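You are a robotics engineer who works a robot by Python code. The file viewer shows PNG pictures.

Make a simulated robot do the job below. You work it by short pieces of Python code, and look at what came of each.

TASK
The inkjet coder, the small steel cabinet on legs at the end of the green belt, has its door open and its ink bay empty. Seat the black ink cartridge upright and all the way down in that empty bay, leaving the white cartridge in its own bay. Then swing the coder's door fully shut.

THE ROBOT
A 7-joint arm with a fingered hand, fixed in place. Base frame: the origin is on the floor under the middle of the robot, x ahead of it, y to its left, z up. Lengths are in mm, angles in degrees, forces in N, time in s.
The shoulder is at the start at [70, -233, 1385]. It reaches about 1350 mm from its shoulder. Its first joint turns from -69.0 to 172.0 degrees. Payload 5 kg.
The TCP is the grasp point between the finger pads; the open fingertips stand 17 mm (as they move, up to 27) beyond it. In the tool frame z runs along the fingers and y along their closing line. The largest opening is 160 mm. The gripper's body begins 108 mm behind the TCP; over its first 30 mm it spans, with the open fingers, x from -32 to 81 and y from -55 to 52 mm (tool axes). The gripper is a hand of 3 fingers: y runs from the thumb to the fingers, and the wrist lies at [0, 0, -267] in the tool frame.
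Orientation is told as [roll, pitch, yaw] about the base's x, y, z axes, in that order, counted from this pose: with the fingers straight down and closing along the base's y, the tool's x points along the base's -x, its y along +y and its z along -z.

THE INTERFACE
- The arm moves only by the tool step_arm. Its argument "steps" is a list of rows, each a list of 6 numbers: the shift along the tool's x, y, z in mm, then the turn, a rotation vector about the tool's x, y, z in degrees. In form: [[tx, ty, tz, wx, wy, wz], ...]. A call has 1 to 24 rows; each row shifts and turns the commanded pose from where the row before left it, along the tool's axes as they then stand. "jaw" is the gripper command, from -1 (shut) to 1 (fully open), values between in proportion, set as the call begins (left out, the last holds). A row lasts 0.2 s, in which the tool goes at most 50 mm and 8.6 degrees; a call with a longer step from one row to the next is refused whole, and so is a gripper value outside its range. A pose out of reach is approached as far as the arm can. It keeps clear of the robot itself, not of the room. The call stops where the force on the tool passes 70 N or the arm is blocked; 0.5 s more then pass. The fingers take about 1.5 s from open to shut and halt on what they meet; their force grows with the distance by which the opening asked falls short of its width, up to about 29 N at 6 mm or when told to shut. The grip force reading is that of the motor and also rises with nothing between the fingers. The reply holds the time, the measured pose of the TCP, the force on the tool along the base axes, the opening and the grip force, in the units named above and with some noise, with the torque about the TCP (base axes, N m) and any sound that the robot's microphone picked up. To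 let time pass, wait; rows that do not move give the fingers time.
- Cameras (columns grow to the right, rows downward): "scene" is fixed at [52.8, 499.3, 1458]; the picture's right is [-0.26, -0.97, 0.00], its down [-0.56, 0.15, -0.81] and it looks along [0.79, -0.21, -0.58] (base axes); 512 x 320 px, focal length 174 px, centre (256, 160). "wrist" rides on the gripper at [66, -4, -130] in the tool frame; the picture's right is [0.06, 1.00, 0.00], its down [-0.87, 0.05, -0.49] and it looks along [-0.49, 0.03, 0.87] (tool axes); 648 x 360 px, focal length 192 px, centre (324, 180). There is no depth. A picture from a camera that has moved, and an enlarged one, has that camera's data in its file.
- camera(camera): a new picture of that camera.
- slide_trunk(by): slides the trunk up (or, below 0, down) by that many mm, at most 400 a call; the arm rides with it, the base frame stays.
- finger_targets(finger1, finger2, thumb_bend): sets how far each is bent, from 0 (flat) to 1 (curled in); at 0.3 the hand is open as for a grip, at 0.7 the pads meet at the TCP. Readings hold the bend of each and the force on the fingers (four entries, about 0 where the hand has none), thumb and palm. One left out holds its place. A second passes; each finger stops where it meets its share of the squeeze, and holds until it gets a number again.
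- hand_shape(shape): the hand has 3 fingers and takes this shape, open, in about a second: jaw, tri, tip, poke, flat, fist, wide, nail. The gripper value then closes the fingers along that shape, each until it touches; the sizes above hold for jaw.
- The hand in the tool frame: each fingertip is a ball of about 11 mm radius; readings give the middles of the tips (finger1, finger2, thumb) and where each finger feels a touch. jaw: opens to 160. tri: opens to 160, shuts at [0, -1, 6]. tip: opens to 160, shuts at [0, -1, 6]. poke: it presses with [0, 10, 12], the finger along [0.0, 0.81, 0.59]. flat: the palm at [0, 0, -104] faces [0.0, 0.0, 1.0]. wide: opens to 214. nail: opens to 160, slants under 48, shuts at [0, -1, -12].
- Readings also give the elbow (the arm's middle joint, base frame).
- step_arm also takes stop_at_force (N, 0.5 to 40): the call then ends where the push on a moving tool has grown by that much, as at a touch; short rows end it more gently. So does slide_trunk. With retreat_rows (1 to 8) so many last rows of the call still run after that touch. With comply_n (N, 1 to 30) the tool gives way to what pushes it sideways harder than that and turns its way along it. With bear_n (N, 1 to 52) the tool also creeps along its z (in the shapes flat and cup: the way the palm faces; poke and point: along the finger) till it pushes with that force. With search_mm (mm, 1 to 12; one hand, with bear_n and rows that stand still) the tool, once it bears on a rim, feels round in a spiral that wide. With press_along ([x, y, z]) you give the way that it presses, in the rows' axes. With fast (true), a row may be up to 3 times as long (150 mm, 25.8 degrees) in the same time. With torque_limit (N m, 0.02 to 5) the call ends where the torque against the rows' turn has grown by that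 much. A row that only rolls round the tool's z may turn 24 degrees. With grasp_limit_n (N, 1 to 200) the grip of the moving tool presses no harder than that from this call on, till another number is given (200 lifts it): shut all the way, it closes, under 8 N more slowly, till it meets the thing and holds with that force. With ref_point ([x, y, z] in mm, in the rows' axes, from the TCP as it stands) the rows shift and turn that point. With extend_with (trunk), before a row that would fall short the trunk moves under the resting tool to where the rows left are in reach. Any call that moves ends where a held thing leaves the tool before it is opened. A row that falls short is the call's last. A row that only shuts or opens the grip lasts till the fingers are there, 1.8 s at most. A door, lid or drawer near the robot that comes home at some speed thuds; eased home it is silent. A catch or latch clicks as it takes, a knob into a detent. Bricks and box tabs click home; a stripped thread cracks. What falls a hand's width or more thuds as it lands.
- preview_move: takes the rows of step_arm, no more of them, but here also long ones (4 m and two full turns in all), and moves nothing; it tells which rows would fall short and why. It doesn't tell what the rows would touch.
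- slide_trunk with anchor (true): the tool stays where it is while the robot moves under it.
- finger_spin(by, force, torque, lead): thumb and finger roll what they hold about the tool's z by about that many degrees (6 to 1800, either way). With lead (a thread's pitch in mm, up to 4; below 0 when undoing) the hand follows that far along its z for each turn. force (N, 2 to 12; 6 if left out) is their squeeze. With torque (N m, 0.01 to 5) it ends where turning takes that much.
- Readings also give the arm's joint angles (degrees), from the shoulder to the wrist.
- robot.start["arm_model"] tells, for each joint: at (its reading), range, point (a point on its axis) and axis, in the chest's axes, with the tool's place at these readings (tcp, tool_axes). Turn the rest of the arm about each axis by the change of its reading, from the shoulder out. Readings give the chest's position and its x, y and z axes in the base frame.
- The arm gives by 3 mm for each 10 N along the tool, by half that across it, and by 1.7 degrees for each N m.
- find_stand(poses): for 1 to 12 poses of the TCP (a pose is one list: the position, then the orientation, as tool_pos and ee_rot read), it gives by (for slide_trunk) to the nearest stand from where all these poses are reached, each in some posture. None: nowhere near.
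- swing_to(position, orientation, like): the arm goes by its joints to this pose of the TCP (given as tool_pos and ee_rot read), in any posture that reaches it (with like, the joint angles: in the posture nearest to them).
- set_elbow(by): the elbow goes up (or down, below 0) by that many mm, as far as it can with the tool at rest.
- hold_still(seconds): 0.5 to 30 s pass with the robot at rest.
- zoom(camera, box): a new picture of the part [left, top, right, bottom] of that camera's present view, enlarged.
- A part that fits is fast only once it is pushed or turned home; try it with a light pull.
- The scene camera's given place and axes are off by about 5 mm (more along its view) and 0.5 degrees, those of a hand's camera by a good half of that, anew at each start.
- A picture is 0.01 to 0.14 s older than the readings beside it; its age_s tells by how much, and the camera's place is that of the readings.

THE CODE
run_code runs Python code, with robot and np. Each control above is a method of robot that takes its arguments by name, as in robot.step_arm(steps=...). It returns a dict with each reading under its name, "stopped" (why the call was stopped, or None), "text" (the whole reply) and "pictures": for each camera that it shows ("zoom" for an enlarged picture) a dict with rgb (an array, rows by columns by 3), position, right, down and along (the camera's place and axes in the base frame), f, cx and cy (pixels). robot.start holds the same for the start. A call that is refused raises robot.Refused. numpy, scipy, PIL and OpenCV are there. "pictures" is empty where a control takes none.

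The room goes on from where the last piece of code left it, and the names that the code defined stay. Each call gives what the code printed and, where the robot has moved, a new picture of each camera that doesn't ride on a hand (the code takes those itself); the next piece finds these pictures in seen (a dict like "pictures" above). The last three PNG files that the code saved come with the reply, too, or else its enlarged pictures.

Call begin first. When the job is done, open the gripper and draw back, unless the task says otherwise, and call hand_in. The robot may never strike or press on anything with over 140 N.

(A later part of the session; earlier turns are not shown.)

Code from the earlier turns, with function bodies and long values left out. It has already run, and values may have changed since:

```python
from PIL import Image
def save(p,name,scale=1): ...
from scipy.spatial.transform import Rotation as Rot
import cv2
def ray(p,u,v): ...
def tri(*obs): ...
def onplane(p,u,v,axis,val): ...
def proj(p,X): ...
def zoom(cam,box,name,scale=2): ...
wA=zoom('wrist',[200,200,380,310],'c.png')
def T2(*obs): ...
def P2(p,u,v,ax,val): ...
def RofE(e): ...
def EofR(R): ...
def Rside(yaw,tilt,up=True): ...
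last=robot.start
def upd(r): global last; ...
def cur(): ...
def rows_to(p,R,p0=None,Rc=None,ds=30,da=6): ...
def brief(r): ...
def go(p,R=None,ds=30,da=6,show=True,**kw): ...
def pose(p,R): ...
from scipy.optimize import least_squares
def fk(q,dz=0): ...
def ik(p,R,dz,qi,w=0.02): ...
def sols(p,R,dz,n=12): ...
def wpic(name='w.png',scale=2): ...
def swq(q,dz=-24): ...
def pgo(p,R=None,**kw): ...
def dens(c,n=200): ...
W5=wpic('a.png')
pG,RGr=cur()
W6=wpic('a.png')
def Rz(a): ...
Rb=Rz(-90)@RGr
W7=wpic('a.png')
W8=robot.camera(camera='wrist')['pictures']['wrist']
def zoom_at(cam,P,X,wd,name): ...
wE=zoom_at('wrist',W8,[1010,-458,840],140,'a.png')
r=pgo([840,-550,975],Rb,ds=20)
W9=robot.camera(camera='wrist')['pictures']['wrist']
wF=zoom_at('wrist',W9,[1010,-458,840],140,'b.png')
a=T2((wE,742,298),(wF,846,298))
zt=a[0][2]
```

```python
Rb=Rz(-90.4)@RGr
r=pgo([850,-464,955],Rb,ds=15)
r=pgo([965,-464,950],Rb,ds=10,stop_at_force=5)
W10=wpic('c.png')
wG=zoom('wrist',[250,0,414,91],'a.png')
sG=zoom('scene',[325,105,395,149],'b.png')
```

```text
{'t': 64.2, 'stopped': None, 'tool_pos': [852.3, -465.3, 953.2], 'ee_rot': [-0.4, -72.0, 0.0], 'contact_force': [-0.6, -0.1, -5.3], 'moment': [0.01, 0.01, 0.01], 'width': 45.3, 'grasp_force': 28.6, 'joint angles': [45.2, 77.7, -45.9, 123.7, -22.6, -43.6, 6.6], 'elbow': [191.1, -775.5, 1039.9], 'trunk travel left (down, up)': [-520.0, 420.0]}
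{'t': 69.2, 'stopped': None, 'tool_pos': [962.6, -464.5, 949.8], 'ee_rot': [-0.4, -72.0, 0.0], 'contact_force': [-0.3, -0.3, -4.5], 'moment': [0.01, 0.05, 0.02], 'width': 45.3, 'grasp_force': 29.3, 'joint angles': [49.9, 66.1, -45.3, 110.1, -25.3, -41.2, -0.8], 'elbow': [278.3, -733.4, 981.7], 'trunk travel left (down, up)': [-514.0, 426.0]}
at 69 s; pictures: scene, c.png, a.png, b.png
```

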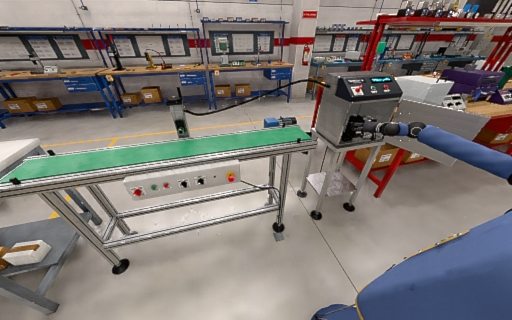

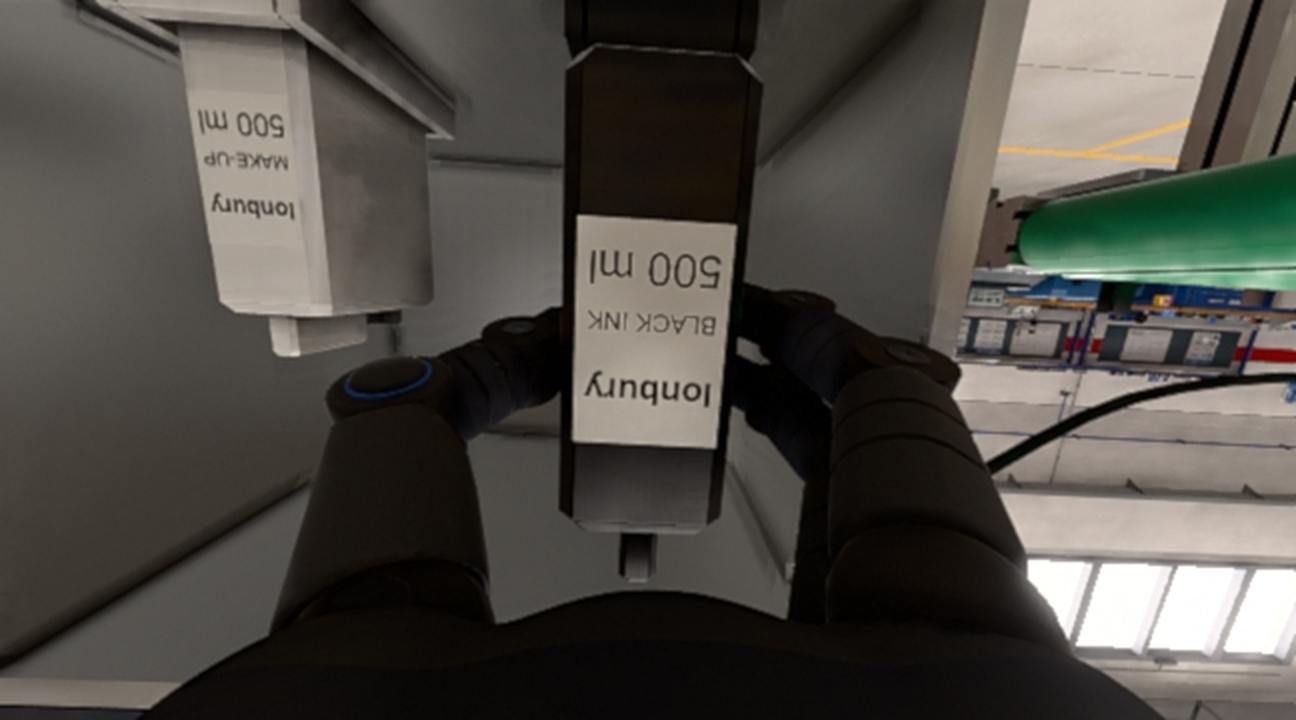

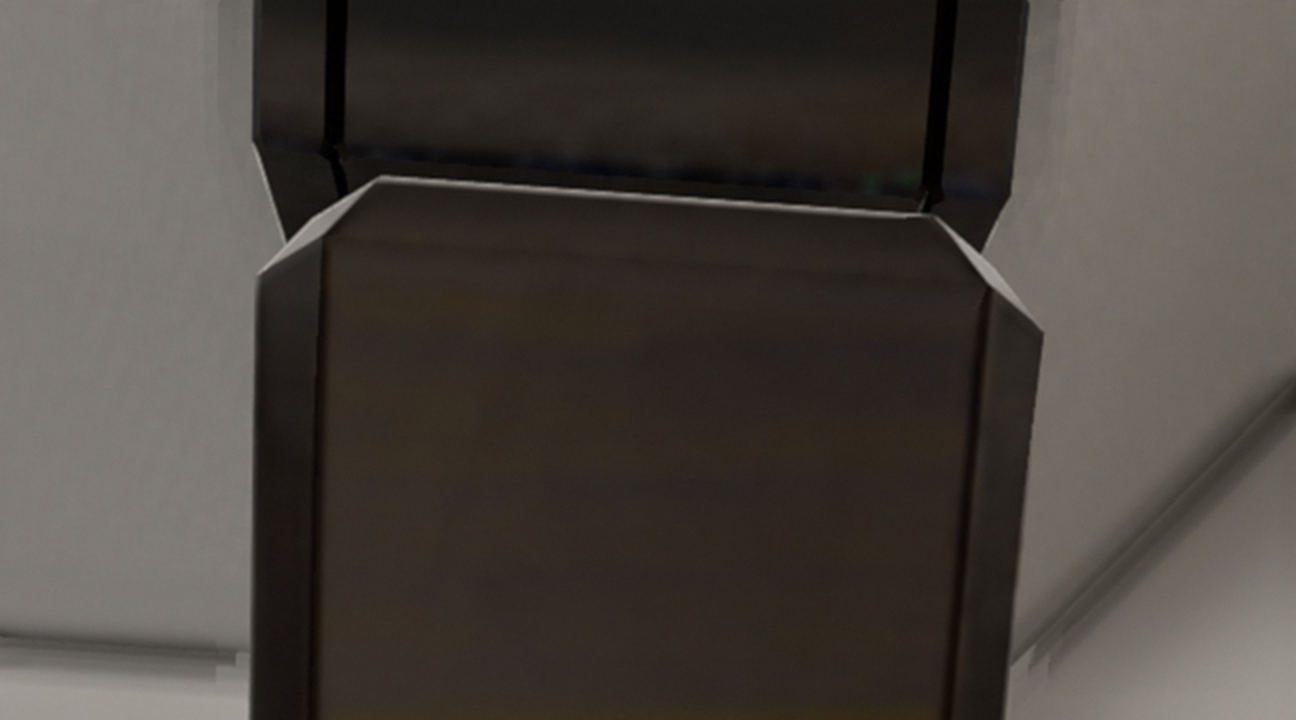

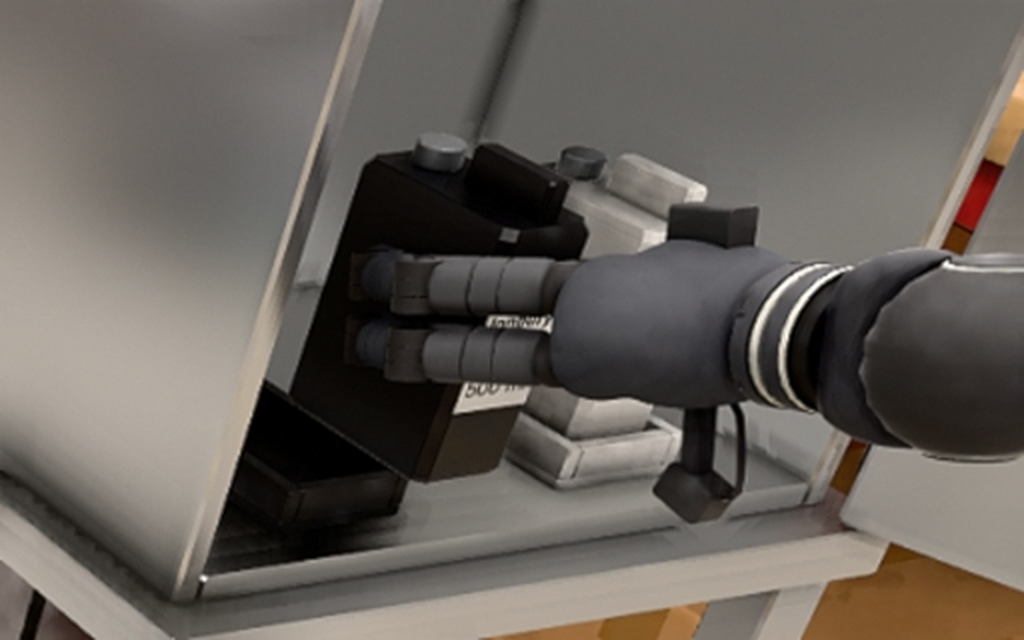

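```python
print('cam',wG['position'],last['tool_pos'])
print('seam L',T2((wG,934,195),(wE,742,298),(wF,846,298)))
print('seam R',T2((wG,333,152),(wE,346,270)))
print('outer L',T2((wG,1010,197),(wE,796,303),(wF,893,304)))
print('outer R',T2((wG,254,143),(wE,298,268)))
print('scene+wG outer R',T2((wG,254,143),(sG,405,481)),'outer L',T2((wG,1010,197),(sG,292,492)))
print('cart label low left',T2((W10,736,225),(sG,453,413)),'low right',T2((W10,578,215),(sG,526,404)))
print('cart bottom left',T2((wG,935,215),(sG,430,481)),'right',T2((wG,381,177),(sG,492,472)))
xf=last['tool_pos'][0]+(210.5-258.2)
print('label by plane',xf,P2(W10,736,225,0,xf),P2(W10,578,215,0,xf),P2(W10,716,449,0,xf),P2(W10,574,442,0,xf))
print('bottom by plane',P2(wG,935,215,0,xf+4),P2(wG,381,177,0,xf+4),P2(wG,1043,332,0,xf+5),P2(wG,258,273,0,xf+5))
print('cart side bottom in scene',P2(sG,290,393,2,878),P2(sG,415,478,2,878))
print('bay left rim in scene',P2(sG,243,456,2,841),P2(sG,292,492,2,841),'right rim',P2(sG,266,381,2,841),P2(sG,405,481,2,841))
```

```text
cam [ 819.7 -467.   927. ] [962.6, -464.5, 949.8]
seam L (array([ 985.9, -437.5,  838. ]), [0.5, 0.3, 0.7])
seam R (array([ 986.4, -495.1,  838.5]), [0.0, 0.0])
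outer L (array([ 986.7, -429.9,  837.7]), [0.1, 0.4, 0.5])
outer R (array([ 987.3, -502.7,  838.1]), [0.3, 0.3])
scene+wG outer R (array([ 986.7, -502.6,  835.7]), [2.2, 2.2]) outer L (array([ 983.3, -430.5,  839. ]), [0.4, 0.4])
cart label low left (array([ 919.8, -445.2,  912. ]), [0.3, 0.3]) low right (array([ 917.6, -484.1,  912.6]), [0.4, 0.4])
cart bottom left (array([ 921.7, -448.7,  874.1]), [0.3, 0.3]) right (array([ 918.7, -481. ,  876. ]), [0.4, 0.4])
label by plane 914.9000000000001 [ 914.9 -446.2  912.5] [ 914.9 -483.4  912.7] [ 914.9 -445.3  969.2] [ 914.9 -483.   969.4]
bottom by plane [ 918.9 -449.2  875.2] [ 918.9 -481.   875.4] [ 919.9 -442.   880.2] [ 919.9 -488.1  880.3]
cart side bottom in scene [1014.6 -439.9  878. ] [ 920.9 -438.   878. ]
bay left rim in scene [1019.6 -428.1  841. ] [ 979.7 -427.   841. ] right rim [1091.9 -496.8  841. ] [ 974.8 -490.6  841. ]
at 69 s; pictures: none, as the robot has not moved
```

```python
r=pgo([1043,-466,942],Rb,ds=10,stop_at_force=5)
r=pgo([1043,-466,922],Rb,ds=4,stop_at_force=4)
h=upd(robot.hold_still(seconds=0.5));brief(h)
W11=wpic('c.png')
sG=zoom('scene',[335,115,385,146],'b.png')
```

```text
{'t': 72.8, 'stopped': None, 'tool_pos': [1044.5, -466.0, 942.0], 'ee_rot': [-0.7, -72.3, -0.3], 'contact_force': [0.7, -0.3, -5.0], 'moment': [-0.01, -0.02, 0.01], 'width': 45.3, 'grasp_force': 28.9, 'joint angles': [53.9, 58.8, -47.0, 99.1, -23.6, -38.8, -7.1], 'elbow': [341.6, -699.3, 956.2], 'trunk travel left (down, up)': [-514.0, 426.0]}
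{'t': 74.3, 'stopped': None, 'tool_pos': [1042.7, -466.4, 922.2], 'ee_rot': [-0.7, -72.3, 0.1], 'contact_force': [-0.8, 0.2, -5.8], 'moment': [-0.03, 0.01, -0.02], 'width': 45.3, 'grasp_force': 29.1, 'joint angles': [52.5, 58.9, -47.5, 98.9, -21.4, -37.9, -8.4], 'elbow': [333.3, -700.0, 949.6], 'trunk travel left (down, up)': [-514.0, 426.0]}
{'t': 74.8, 'stopped': None, 'tool_pos': [1042.2, -466.0, 922.1], 'ee_rot': [-0.7, -72.3, 0.1], 'contact_force': [0.6, 0.9, -5.3], 'moment': [-0.01, 0.01, 0.05], 'width': 45.3, 'grasp_force': 29.1, 'joint angles': [52.4, 58.9, -47.5, 98.9, -21.4, -38.0, -8.4], 'elbow': [333.3, -700.0, 949.6], 'trunk travel left (down, up)': [-514.0, 426.0]}
at 75 s; pictures: scene, c.png, b.png
```

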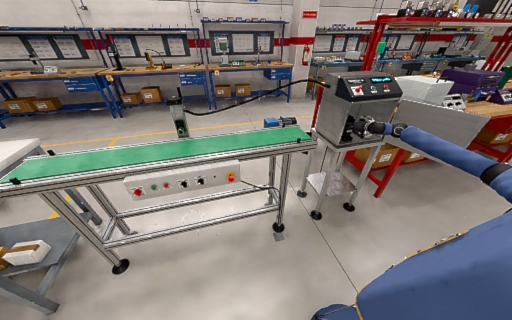

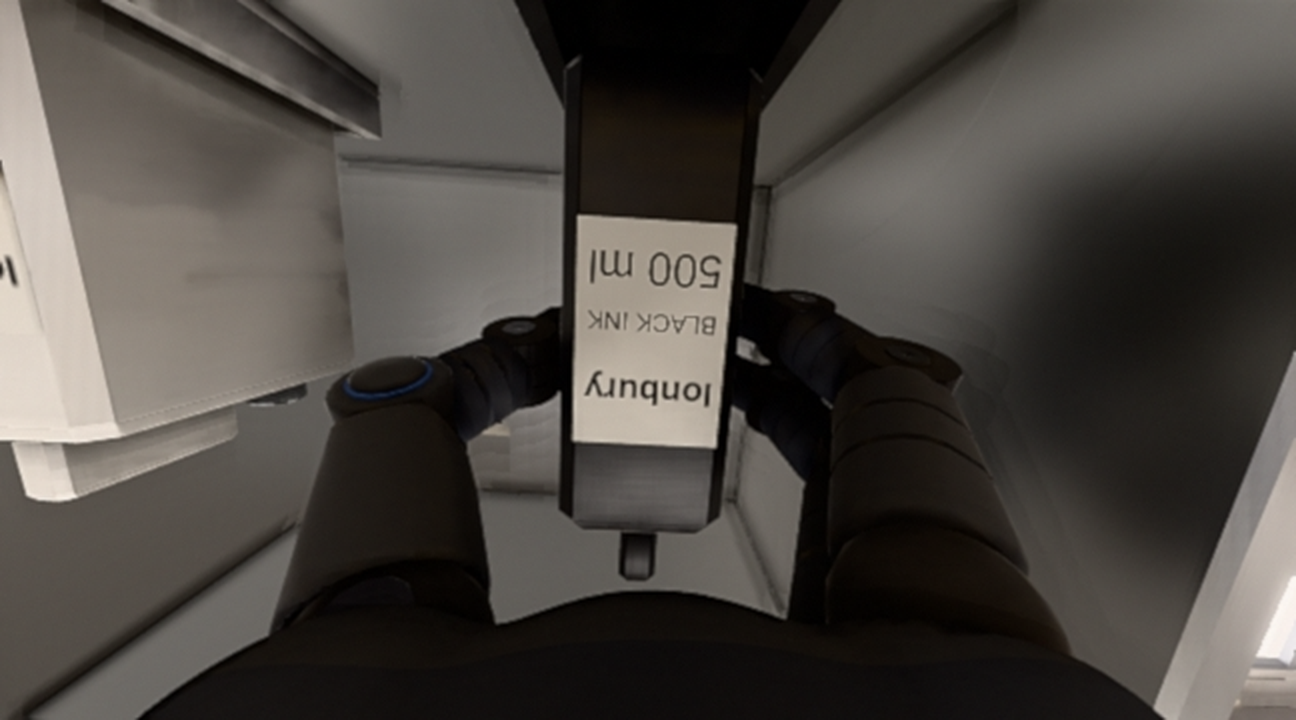

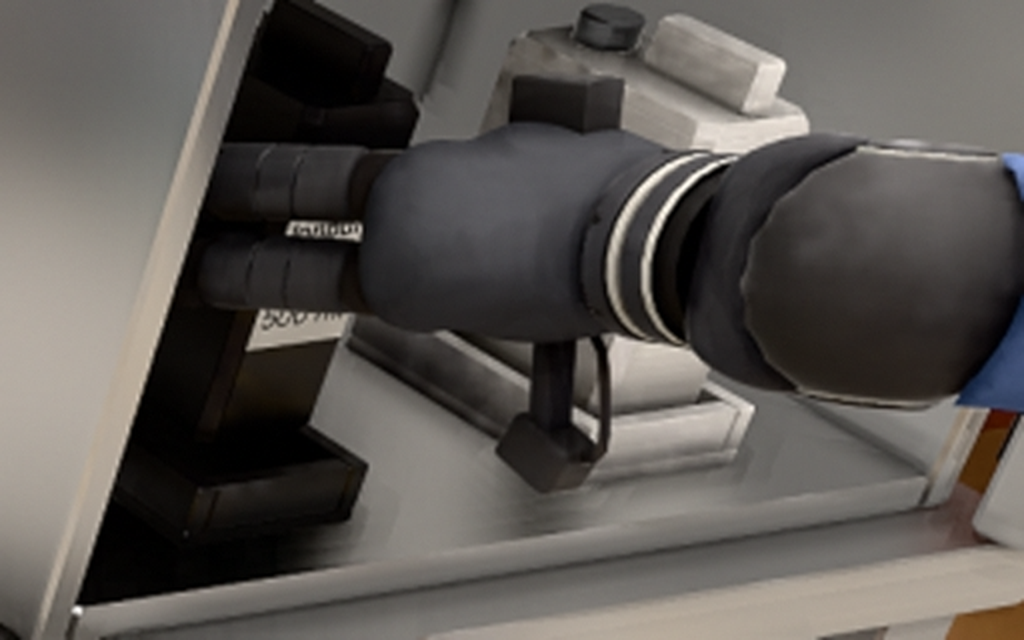

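```python
r=go([1043,-466,886],Rb,ds=2,stop_at_force=6)
h=upd(robot.hold_still(seconds=0.7));print(h['text'])
W12=wpic('c.png')
sG=zoom('scene',[335,115,385,146],'b.png')
```

```text
{'t': 76.9, 'stopped': "stopped in row 8: the force on the tool changed by as much as was asked; the commanded pose now lies on the row's line, as far along as the tool got", 'tool_pos': [1041.0, -465.8, 913.6], 'ee_rot': [-0.6, -72.6, 0.1], 'contact_force': [-1.0, -0.4, -1.6], 'moment': [-0.02, -0.14, 0.01], 'width': 45.4, 'grasp_force': 29.0, 'joint angles': [51.6, 59.0, -47.7, 98.9, -19.9, -37.7, -9.2], 'elbow': [329.3, -700.5, 948.8], 'trunk travel left (down, up)': [-513.0, 427.0]}
t: 77.6
tool_pos: [1041.1, -465.8, 913.7]
ee_rot: [-0.6, -72.6, 0.1]
contact_force: [0.2, -0.3, -2.1]
mean force: [-0.65, -0.71, -2.15]
moment: [0.02, -0.18, -0.02]
width: 45.4
grasp_force: 29.0
shape: jaw
bend: [0.59, 0.59, 0.59]
finger forces: [12.8, 15.1, 0.0, 0.1, 28.2, 0.0]
fingertips: [[15.1, 33.4, 6.1], [-14.8, 33.0, 4.5], [-0.1, -33.0, 5.1]]
touch: [[15.4, 26.5, 5.6], [-15.1, 26.7, 6.2], [0.4, -24.9, 3.9]]
joint angles: [51.6, 59.0, -47.7, 98.9, -19.9, -37.8, -9.1]
elbow: [333.7, -698.8, 950.1]
trunk travel left (down, up): [-513.0, 427.0]
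chest position: [4.6, -5.9, 1122.6]
chest axes: [[1.0, 0.0, -0.0042], [0.0, 1.0, 0.0055], [0.0042, -0.0055, 1.0]]
at 78 s; pictures: scene, c.png, b.png
```

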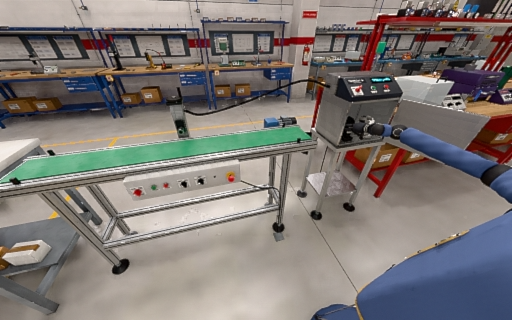

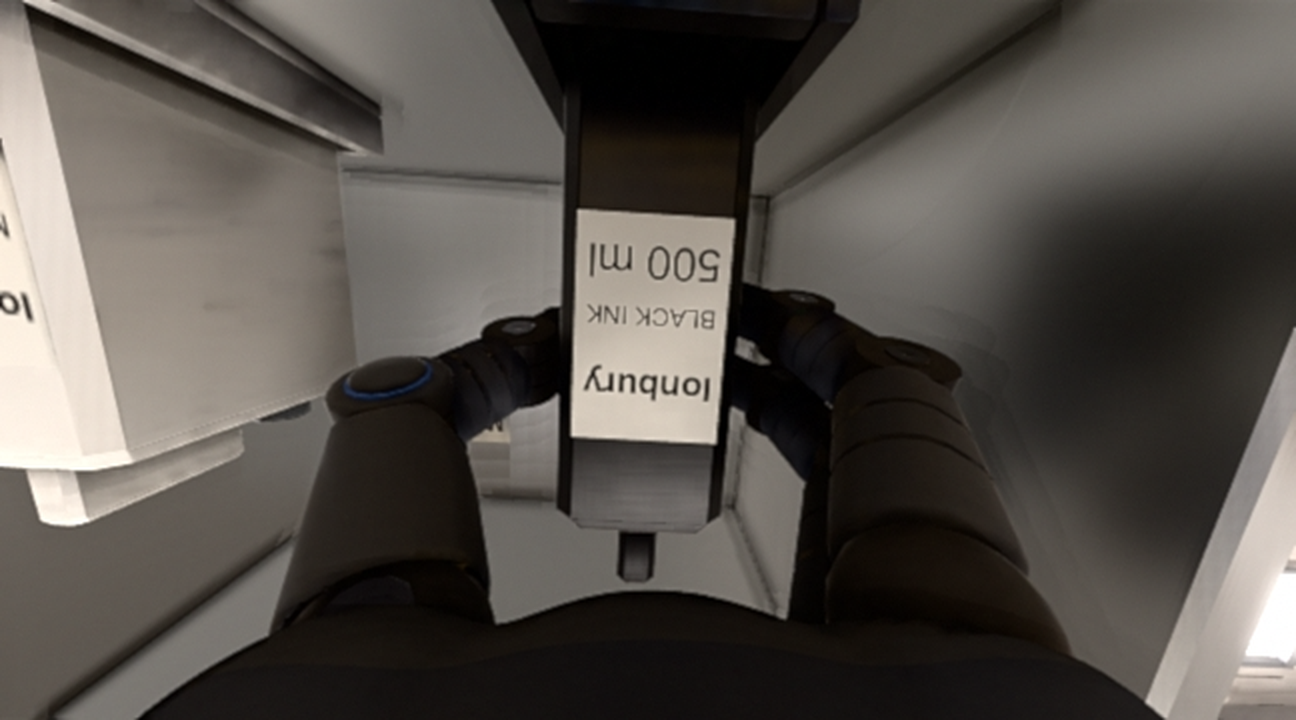

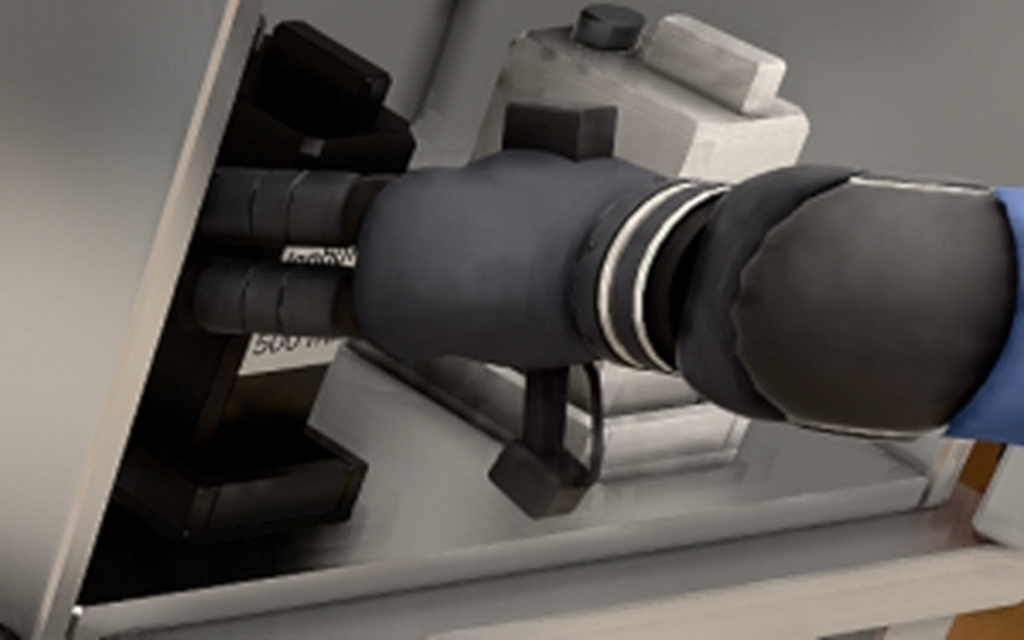

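```python
r=go([1041,-466,919],Rb,ds=2)
def bright(p,name,g=0.45,scale=2):
    a=(np.asarray(p['rgb'])/255.)**g*255
    im=Image.fromarray(a.astype(np.uint8));im.resize((im.width*scale,im.height*scale),Image.LANCZOS).save(name)
W13=wpic('c.png')
wH=zoom('wrist',[215,0,445,128],'a.png');bright(wH,'a.png')
sG=zoom('scene',[335,125,365,144],'b.png');bright(sG,'b.png')
def label_corners(P):
    g=cv2.cvtColor(np.asarray(P['rgb']).astype(np.uint8),cv2.COLOR_RGB2GRAY).astype(np.float32)
    out=[]
    for u,v in ((289,106),(368,111),(358,222),(286,220)):
        c=np.array([[[u,v]]],np.float32)
        c=cv2.cornerSubPix(g,c,(5,5),(-1,-1),(3,50,0.001));out.append(c[0,0]+0.5)
    return np.array(out)
def pnp(P,c):
    obj=np.array([[0,-19,-28.5],[0,19,-28.5],[0,19,28.5],[0,-19,28.5]],float)
    def f(x):
        Rr=Rot.from_rotvec(x[3:]).as_matrix()
        return np.concatenate([proj(P,x[:3]+Rr@o)-cc for o,cc in zip(obj,c)])
    a=np.array(P['along']);yaw=np.arctan2(a[1],a[0])
    s=least_squares(f,np.r_[np.array(P['position'])+95*a,0,0,yaw])
    return s.x[:3],Rot.from_rotvec(s.x[3:]).as_euler('xyz',degrees=True),np.abs(s.fun).max()
for P in (W5,W6,W7,W10,W11,W12,W13):
    c=label_corners(P);print(c.ravel(),*pnp(P,c))
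```

```text
{'t': 78.7, 'stopped': None, 'tool_pos': [1042.6, -464.4, 918.2], 'ee_rot': [0.4, -71.5, -0.8], 'contact_force': [1.0, 0.5, -4.6], 'moment': [0.04, 0.03, -0.04], 'width': 44.6, 'grasp_force': 29.1, 'joint angles': [52.4, 58.8, -47.1, 98.8, -22.6, -37.9, -7.6], 'elbow': [335.1, -699.7, 951.2], 'trunk travel left (down, up)': [-513.0, 427.0]}
[289.5 106.5 368.5 111.5 358.5 222.5 285.6 223. ] [1049.9  209.3  967.6] [-0.3 -2.  84.3] 0.8205564072810034
[287.8 109.6 368.5 111.5 362.6 217.8 285.5 222.3] [1049.2  212.2 1018.9] [-2.4  1.6 84.3] 4.098095559172123
[288.6 108.4 370.7 113.9 360.8 222.8 286.2 221.3] [ 740.8 -399.6 1010.4] [-0.6  2.3 -2.1] 2.0037932783062615
[288.5 107.5 369.1 112.9 360.  223.2 286.1 220.4] [ 915.6 -464.2  940.8] [-0.6 -0.5 -0.9] 1.3924168109416541
[288.6 107.5 368.9 112.6 359.5 223.5 284.5 219.5] [ 994.4 -465.   912.1] [-0.3 -2.6  0.6] 1.5487011540992626
[288.5 104.6 367.9 109.9 359.6 221.6 283.8 217.2] [ 994.8 -464.9  902.4] [-0.3 -7.   0.7] 1.2116900990005206
[289.5 106.5 365.8 111.8 356.9 223.2 286.5 220.5] [ 994.7 -464.1  909.1] [ 0.  -3.7 -2.4] 0.7808002975835961
at 79 s; pictures: scene, c.png, a.png, b.png
```

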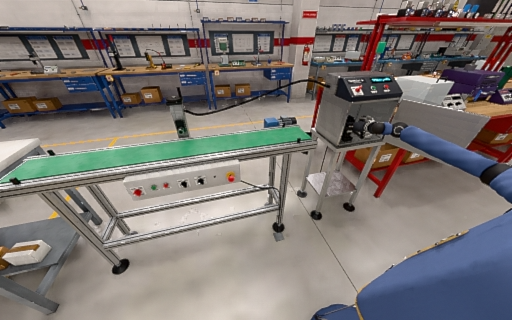

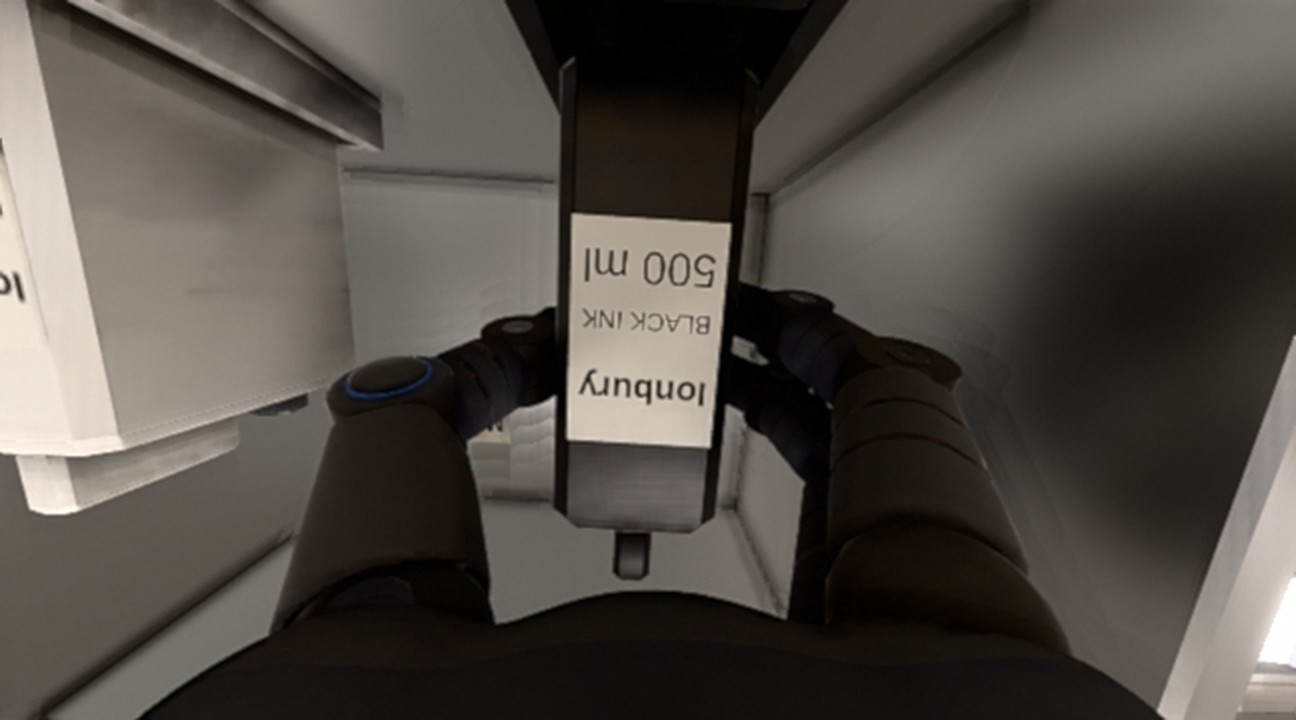

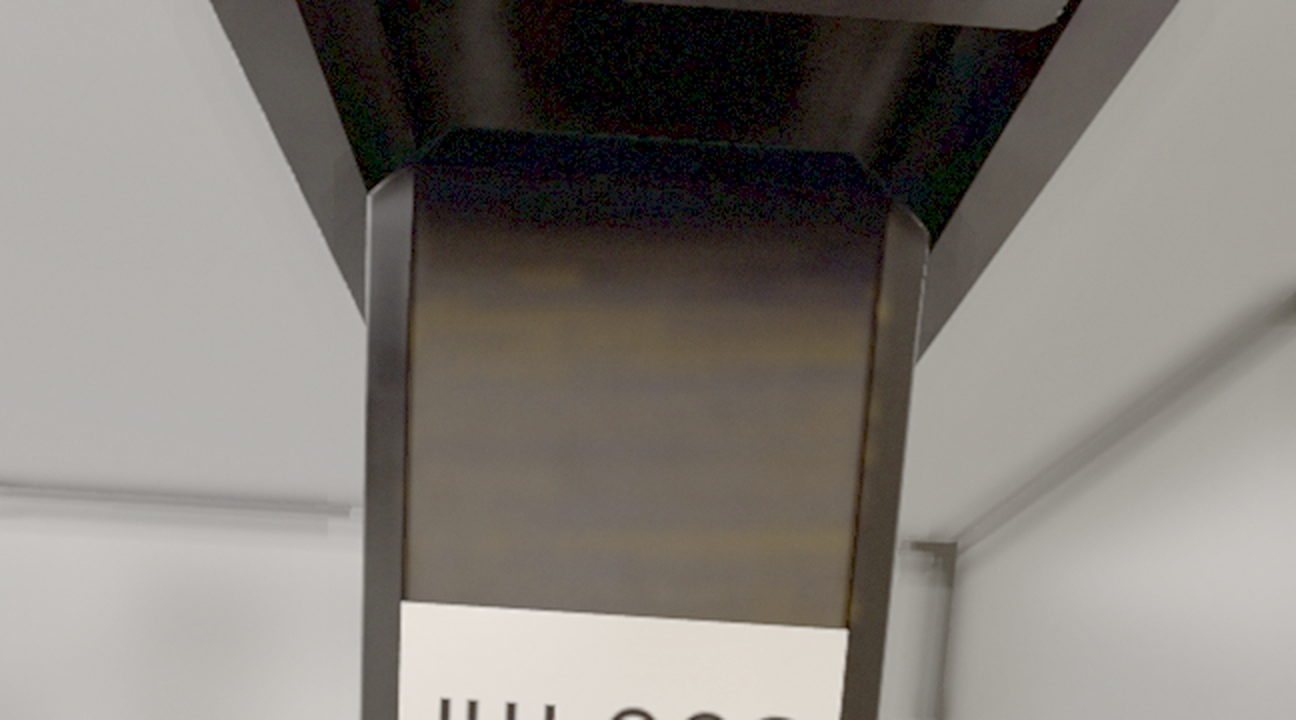

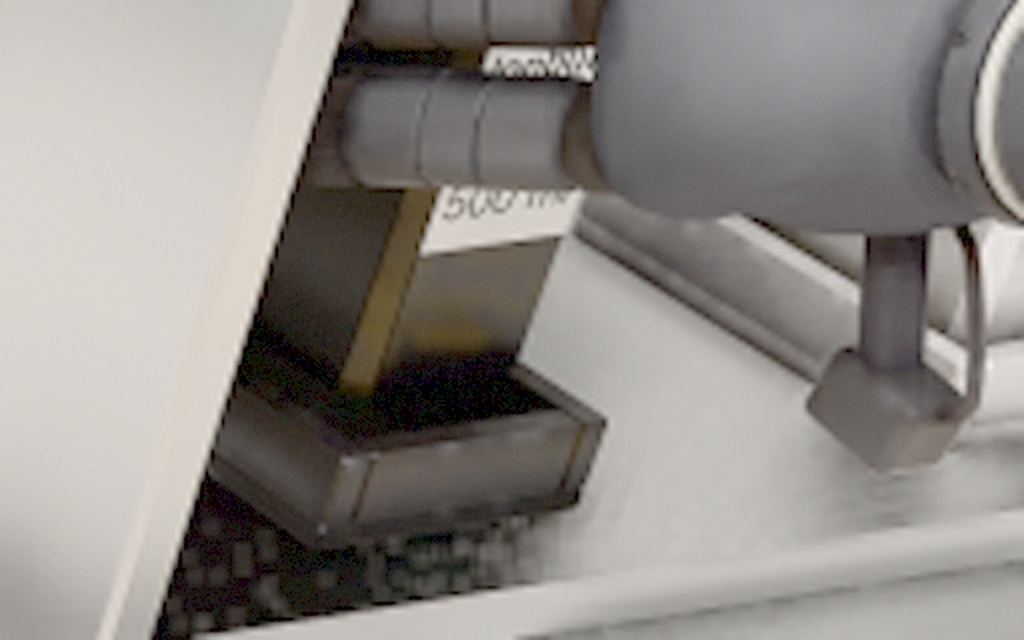

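```python
print('cam',wH['position'])
print('front inner edge',P2(wH,1040,30,2,838),P2(wH,625,2,2,838))
print('left rim inner',P2(wH,1078,0,2,838),P2(wH,930,245,2,838),'outer',P2(wH,1178,0,2,838),P2(wH,917,362,2,838))
print('right rim inner',P2(wH,297,0,2,838),P2(wH,367,190,2,838),'outer',P2(wH,210,0,2,838),P2(wH,366,325,2,838))
print('W12 front inner',P2(W12,800,40,2,838),P2(W12,545,23,2,838),'outer corner',P2(W12,858,18,2,838))
def pnp2(P,c,w=38.,h=57.):
    return pnp(P,np.array(c,float)/2)
print('W5',pnp2(W5,[(576,221),(735,230),(715,453),(572,447)]))
print('W11',pnp2(W11,[(578,214),(737,225),(716,449),(573,442)]))
print('W12',pnp2(W12,[(577,209),(735,219),(715,445),(571,437)]))
print('W13',pnp2(W13,[(572,213),(730,223),(710,448),(567,440)]))
print('label low',T2((wH,848,630),(sG,420,255)),T2((wH,402,601),(sG,563,237)))
print('side bottom corner',T2((wH,890,205),(sG,372,395)))
print('bay outer FL scene',P2(sG,345,460,2,838),'FR',P2(sG,606,421,2,838))
```

```text
cam [ 897.3 -466.5  897. ]
front inner edge [ 990.6 -436.7  838. ] [ 990.9 -467.9  838. ]
left rim inner [ 987.4 -435.2  838. ] [1022.2 -435.5  838. ] outer [ 986.7 -428.3  838. ] [1051.2 -428.5  838. ]
right rim inner [ 993.3 -493.   838. ] [1019.3 -493.1  838. ] outer [ 994.  -499.8  838. ] [1051.3 -500.   838. ]
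W12 front inner [ 992.9 -437.   838. ] [ 994.1 -491.6  838. ] outer corner [ 984.8 -428.9  838. ]
W5 (array([1050.6,  209.9,  969.4]), array([-0.6, -1.1, 90. ]), np.float64(0.033740604442925815))
W11 (array([ 994.1, -464.9,  912.4]), array([-0.3, -1.5, -0.5]), np.float64(0.23177914692013246))
W12 (array([ 994.5, -465. ,  903.1]), array([-0.4, -3. ,  0.5]), np.float64(0.16301461483135427))
W13 (array([ 993.5, -465.5,  909.4]), array([ 0.1, -1.3,  0.7]), np.float64(0.22781142838817914))
label low (array([ 997.5, -445.7,  881.1]), [0.6, 0.6]) (array([ 998.2, -485.2,  880.6]), [0.4, 0.4])
side bottom corner (array([ 997.3, -445.2,  846.5]), [0.5, 0.5])
bay outer FL scene [ 983.7 -430.3  838. ] FR [ 984.2 -502.   838. ]
at 79 s; pictures: none, as the robot has not moved
```

```python
Rb2=Rot.from_euler('y',0.8,degrees=True).as_matrix()@Rb
r=go([1038,-465.5,920],Rb2,ds=2)
r=go([1038,-465.5,886],Rb2,ds=1.5,stop_at_force=5)
h=upd(robot.hold_still(seconds=0.7));print(h['text'])
W14=wpic('c.png')
sG=zoom('scene',[335,115,385,146],'b.png')
```

```text
{'t': 79.7, 'stopped': None, 'tool_pos': [1038.4, -467.6, 921.1], 'ee_rot': [-1.0, -71.2, 0.4], 'contact_force': [0.0, 0.4, -4.2], 'moment': [-0.01, 0.02, 0.0], 'width': 44.6, 'grasp_force': 29.6, 'joint angles': [52.4, 59.3, -47.0, 99.3, -23.3, -38.2, -7.3], 'elbow': [333.8, -703.2, 954.2], 'trunk travel left (down, up)': [-513.0, 427.0]}
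{'t': 83.8, 'stopped': "stopped in row 18: the force on the tool changed by as much as was asked; the commanded pose now lies on the row's line, as far along as the tool got", 'tool_pos': [1037.5, -467.1, 898.1], 'ee_rot': [-1.0, -71.3, 0.5], 'contact_force': [0.3, 1.4, -2.3], 'moment': [-0.02, -0.03, -0.01], 'width': 44.6, 'grasp_force': 28.9, 'joint angles': [50.8, 59.0, -47.6, 98.9, -20.4, -37.8, -9.0], 'elbow': [328.9, -703.8, 943.1], 'trunk travel left (down, up)': [-513.0, 427.0]}
t: 84.5
tool_pos: [1037.1, -466.9, 898.1]
ee_rot: [-1.0, -71.3, 0.5]
contact_force: [2.1, 0.8, -3.5]
mean force: [0.4, -0.08, -2.94]
moment: [-0.02, -0.03, -0.03]
width: 44.9
grasp_force: 29.1
shape: jaw
bend: [0.59, 0.59, 0.59]
finger forces: [13.6, 13.0, 0.1, 0.1, 26.9, 0.0]
fingertips: [[15.3, 32.6, 5.1], [-14.8, 33.5, 6.3], [-0.5, -34.5, 4.4]]
touch: [[15.0, 24.9, 6.3], [-15.3, 25.0, 6.0], [-0.1, -24.3, 4.9]]
joint angles: [50.8, 59.0, -47.6, 99.0, -20.4, -37.9, -9.0]
elbow: [328.9, -703.8, 943.1]
trunk travel left (down, up): [-513.0, 427.0]
chest position: [4.9, -6.4, 1121.9]
chest axes: [[1.0, 0.0, -0.0044], [0.0001, 1.0, 0.0056], [0.0044, -0.0056, 1.0]]
at 84 s; pictures: scene, c.png, b.png
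```

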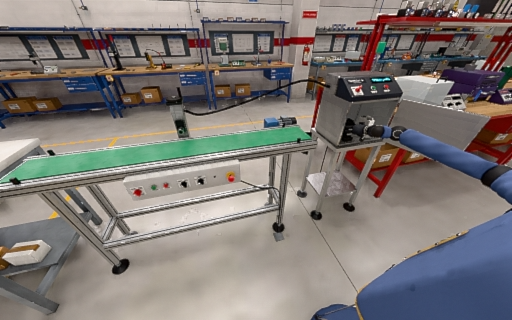

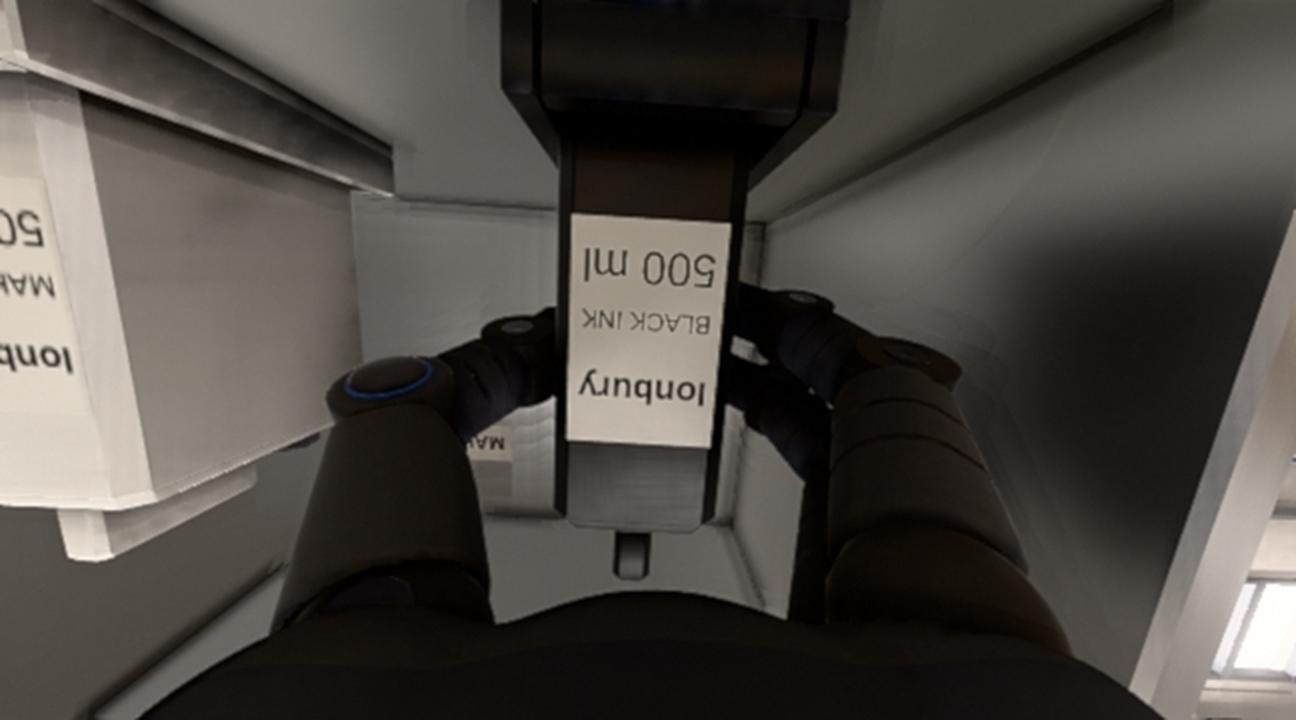

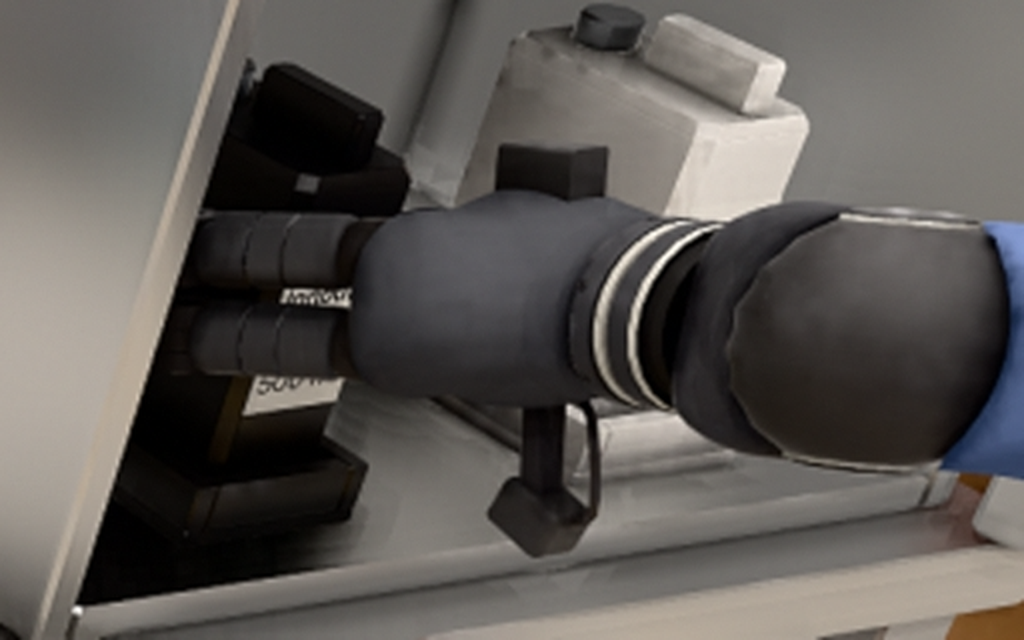

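```python
p,R=cur()
r=go(p+[0,0,-7],R,ds=0.7,stop_at_force=11)
h=upd(robot.hold_still(seconds=0.7));print(h['text'])
W15=wpic('c.png')
```

```text
{'t': 86.8, 'stopped': "stopped in row 9: the force on the tool changed by as much as was asked; the commanded pose now lies on the row's line, as far along as the tool got", 'tool_pos': [1038.6, -465.3, 897.6], 'ee_rot': [-1.0, -71.6, 0.4], 'contact_force': [1.0, 0.0, -0.9], 'moment': [0.01, 0.02, 0.05], 'width': 44.9, 'grasp_force': 29.1, 'joint angles': [50.7, 58.9, -47.5, 98.9, -20.1, -37.9, -9.2], 'elbow': [327.5, -700.4, 943.7], 'trunk travel left (down, up)': [-513.0, 427.0]}
t: 87.5
tool_pos: [1038.6, -465.3, 897.6]
ee_rot: [-1.0, -71.6, 0.3]
contact_force: [0.3, -0.1, -2.1]
mean force: [0.18, -0.74, -1.72]
moment: [-0.04, -0.03, -0.01]
width: 44.9
grasp_force: 29.1
shape: jaw
bend: [0.59, 0.59, 0.59]
finger forces: [13.7, 12.8, 0.1, 0.0, 27.0, 0.1]
fingertips: [[15.3, 32.6, 5.1], [-14.8, 33.5, 6.3], [-0.5, -34.5, 4.4]]
touch: [[15.3, 24.8, 5.7], [-15.5, 25.6, 6.0], [-0.1, -25.1, 5.3]]
joint angles: [50.7, 58.9, -47.5, 98.9, -20.1, -37.9, -9.2]
elbow: [327.5, -700.4, 943.7]
trunk travel left (down, up): [-513.0, 427.0]
chest position: [4.7, -7.1, 1123.2]
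chest axes: [[1.0, 0.0, -0.0043], [0.0, 1.0, 0.0055], [0.0043, -0.0055, 1.0]]
at 87 s; pictures: scene, c.png
```

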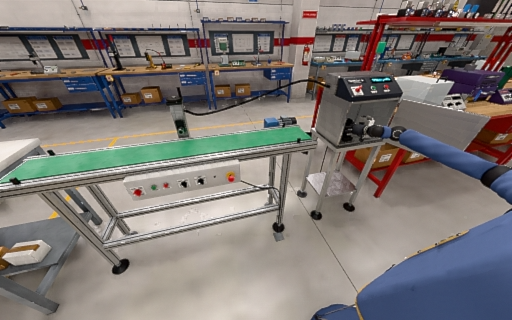

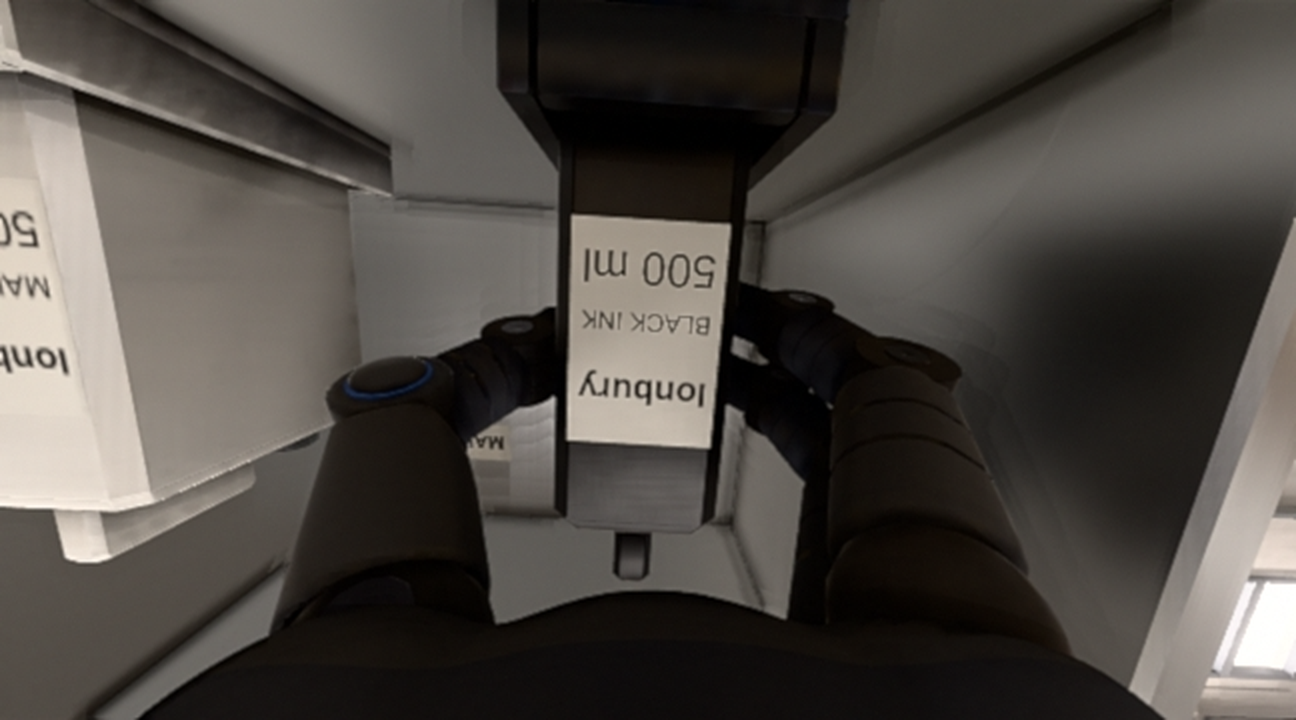

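```python
r=upd(robot.step_arm(steps=[[0]*6]*5,jaw=-0.12));brief(r);print(r['finger forces'])
W16=wpic('a.png')
p,R=cur()
r=go(p+[-90,0,8],R,ds=6,stop_at_force=4)
if not r['stopped']: r=go([860,-500,920],R,ds=15)
W17=wpic('b.png')
sG=zoom('scene',[330,110,390,148],'c.png')
```

```text
{'t': 89.4, 'stopped': None, 'tool_pos': [1038.7, -465.4, 897.1], 'ee_rot': [-0.8, -71.5, 0.3], 'contact_force': [-1.0, -0.5, 0.5], 'moment': [-0.01, 0.0, -0.02], 'width': 70.5, 'grasp_force': 0.1, 'joint angles': [50.6, 58.9, -47.5, 98.8, -20.0, -37.8, -9.3], 'elbow': [327.5, -700.4, 943.7], 'trunk travel left (down, up)': [-513.0, 427.0]}
[0.0, 0.0, 0.1, 0.0, 0.0, 0.1]
{'t': 94.0, 'stopped': None, 'tool_pos': [947.3, -465.5, 905.8], 'ee_rot': [-0.7, -71.4, 0.6], 'contact_force': [0.8, -0.2, 1.1], 'moment': [-0.02, 0.04, 0.02], 'width': 70.5, 'grasp_force': 0.0, 'joint angles': [45.2, 67.2, -45.5, 110.9, -20.0, -40.4, -3.6], 'elbow': [260.6, -739.7, 972.9], 'trunk travel left (down, up)': [-513.0, 427.0]}
{'t': 95.8, 'stopped': None, 'tool_pos': [860.7, -500.1, 918.6], 'ee_rot': [-0.4, -71.4, -0.4], 'contact_force': [0.6, -0.1, 0.1], 'moment': [0.0, -0.02, 0.02], 'width': 70.5, 'grasp_force': 0.0, 'joint angles': [39.5, 78.8, -44.8, 120.0, -16.1, -39.4, 1.9], 'elbow': [176.7, -776.8, 1041.4], 'trunk travel left (down, up)': [-520.0, 420.0]}
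at 96 s; pictures: scene, a.png, b.png, c.png
```

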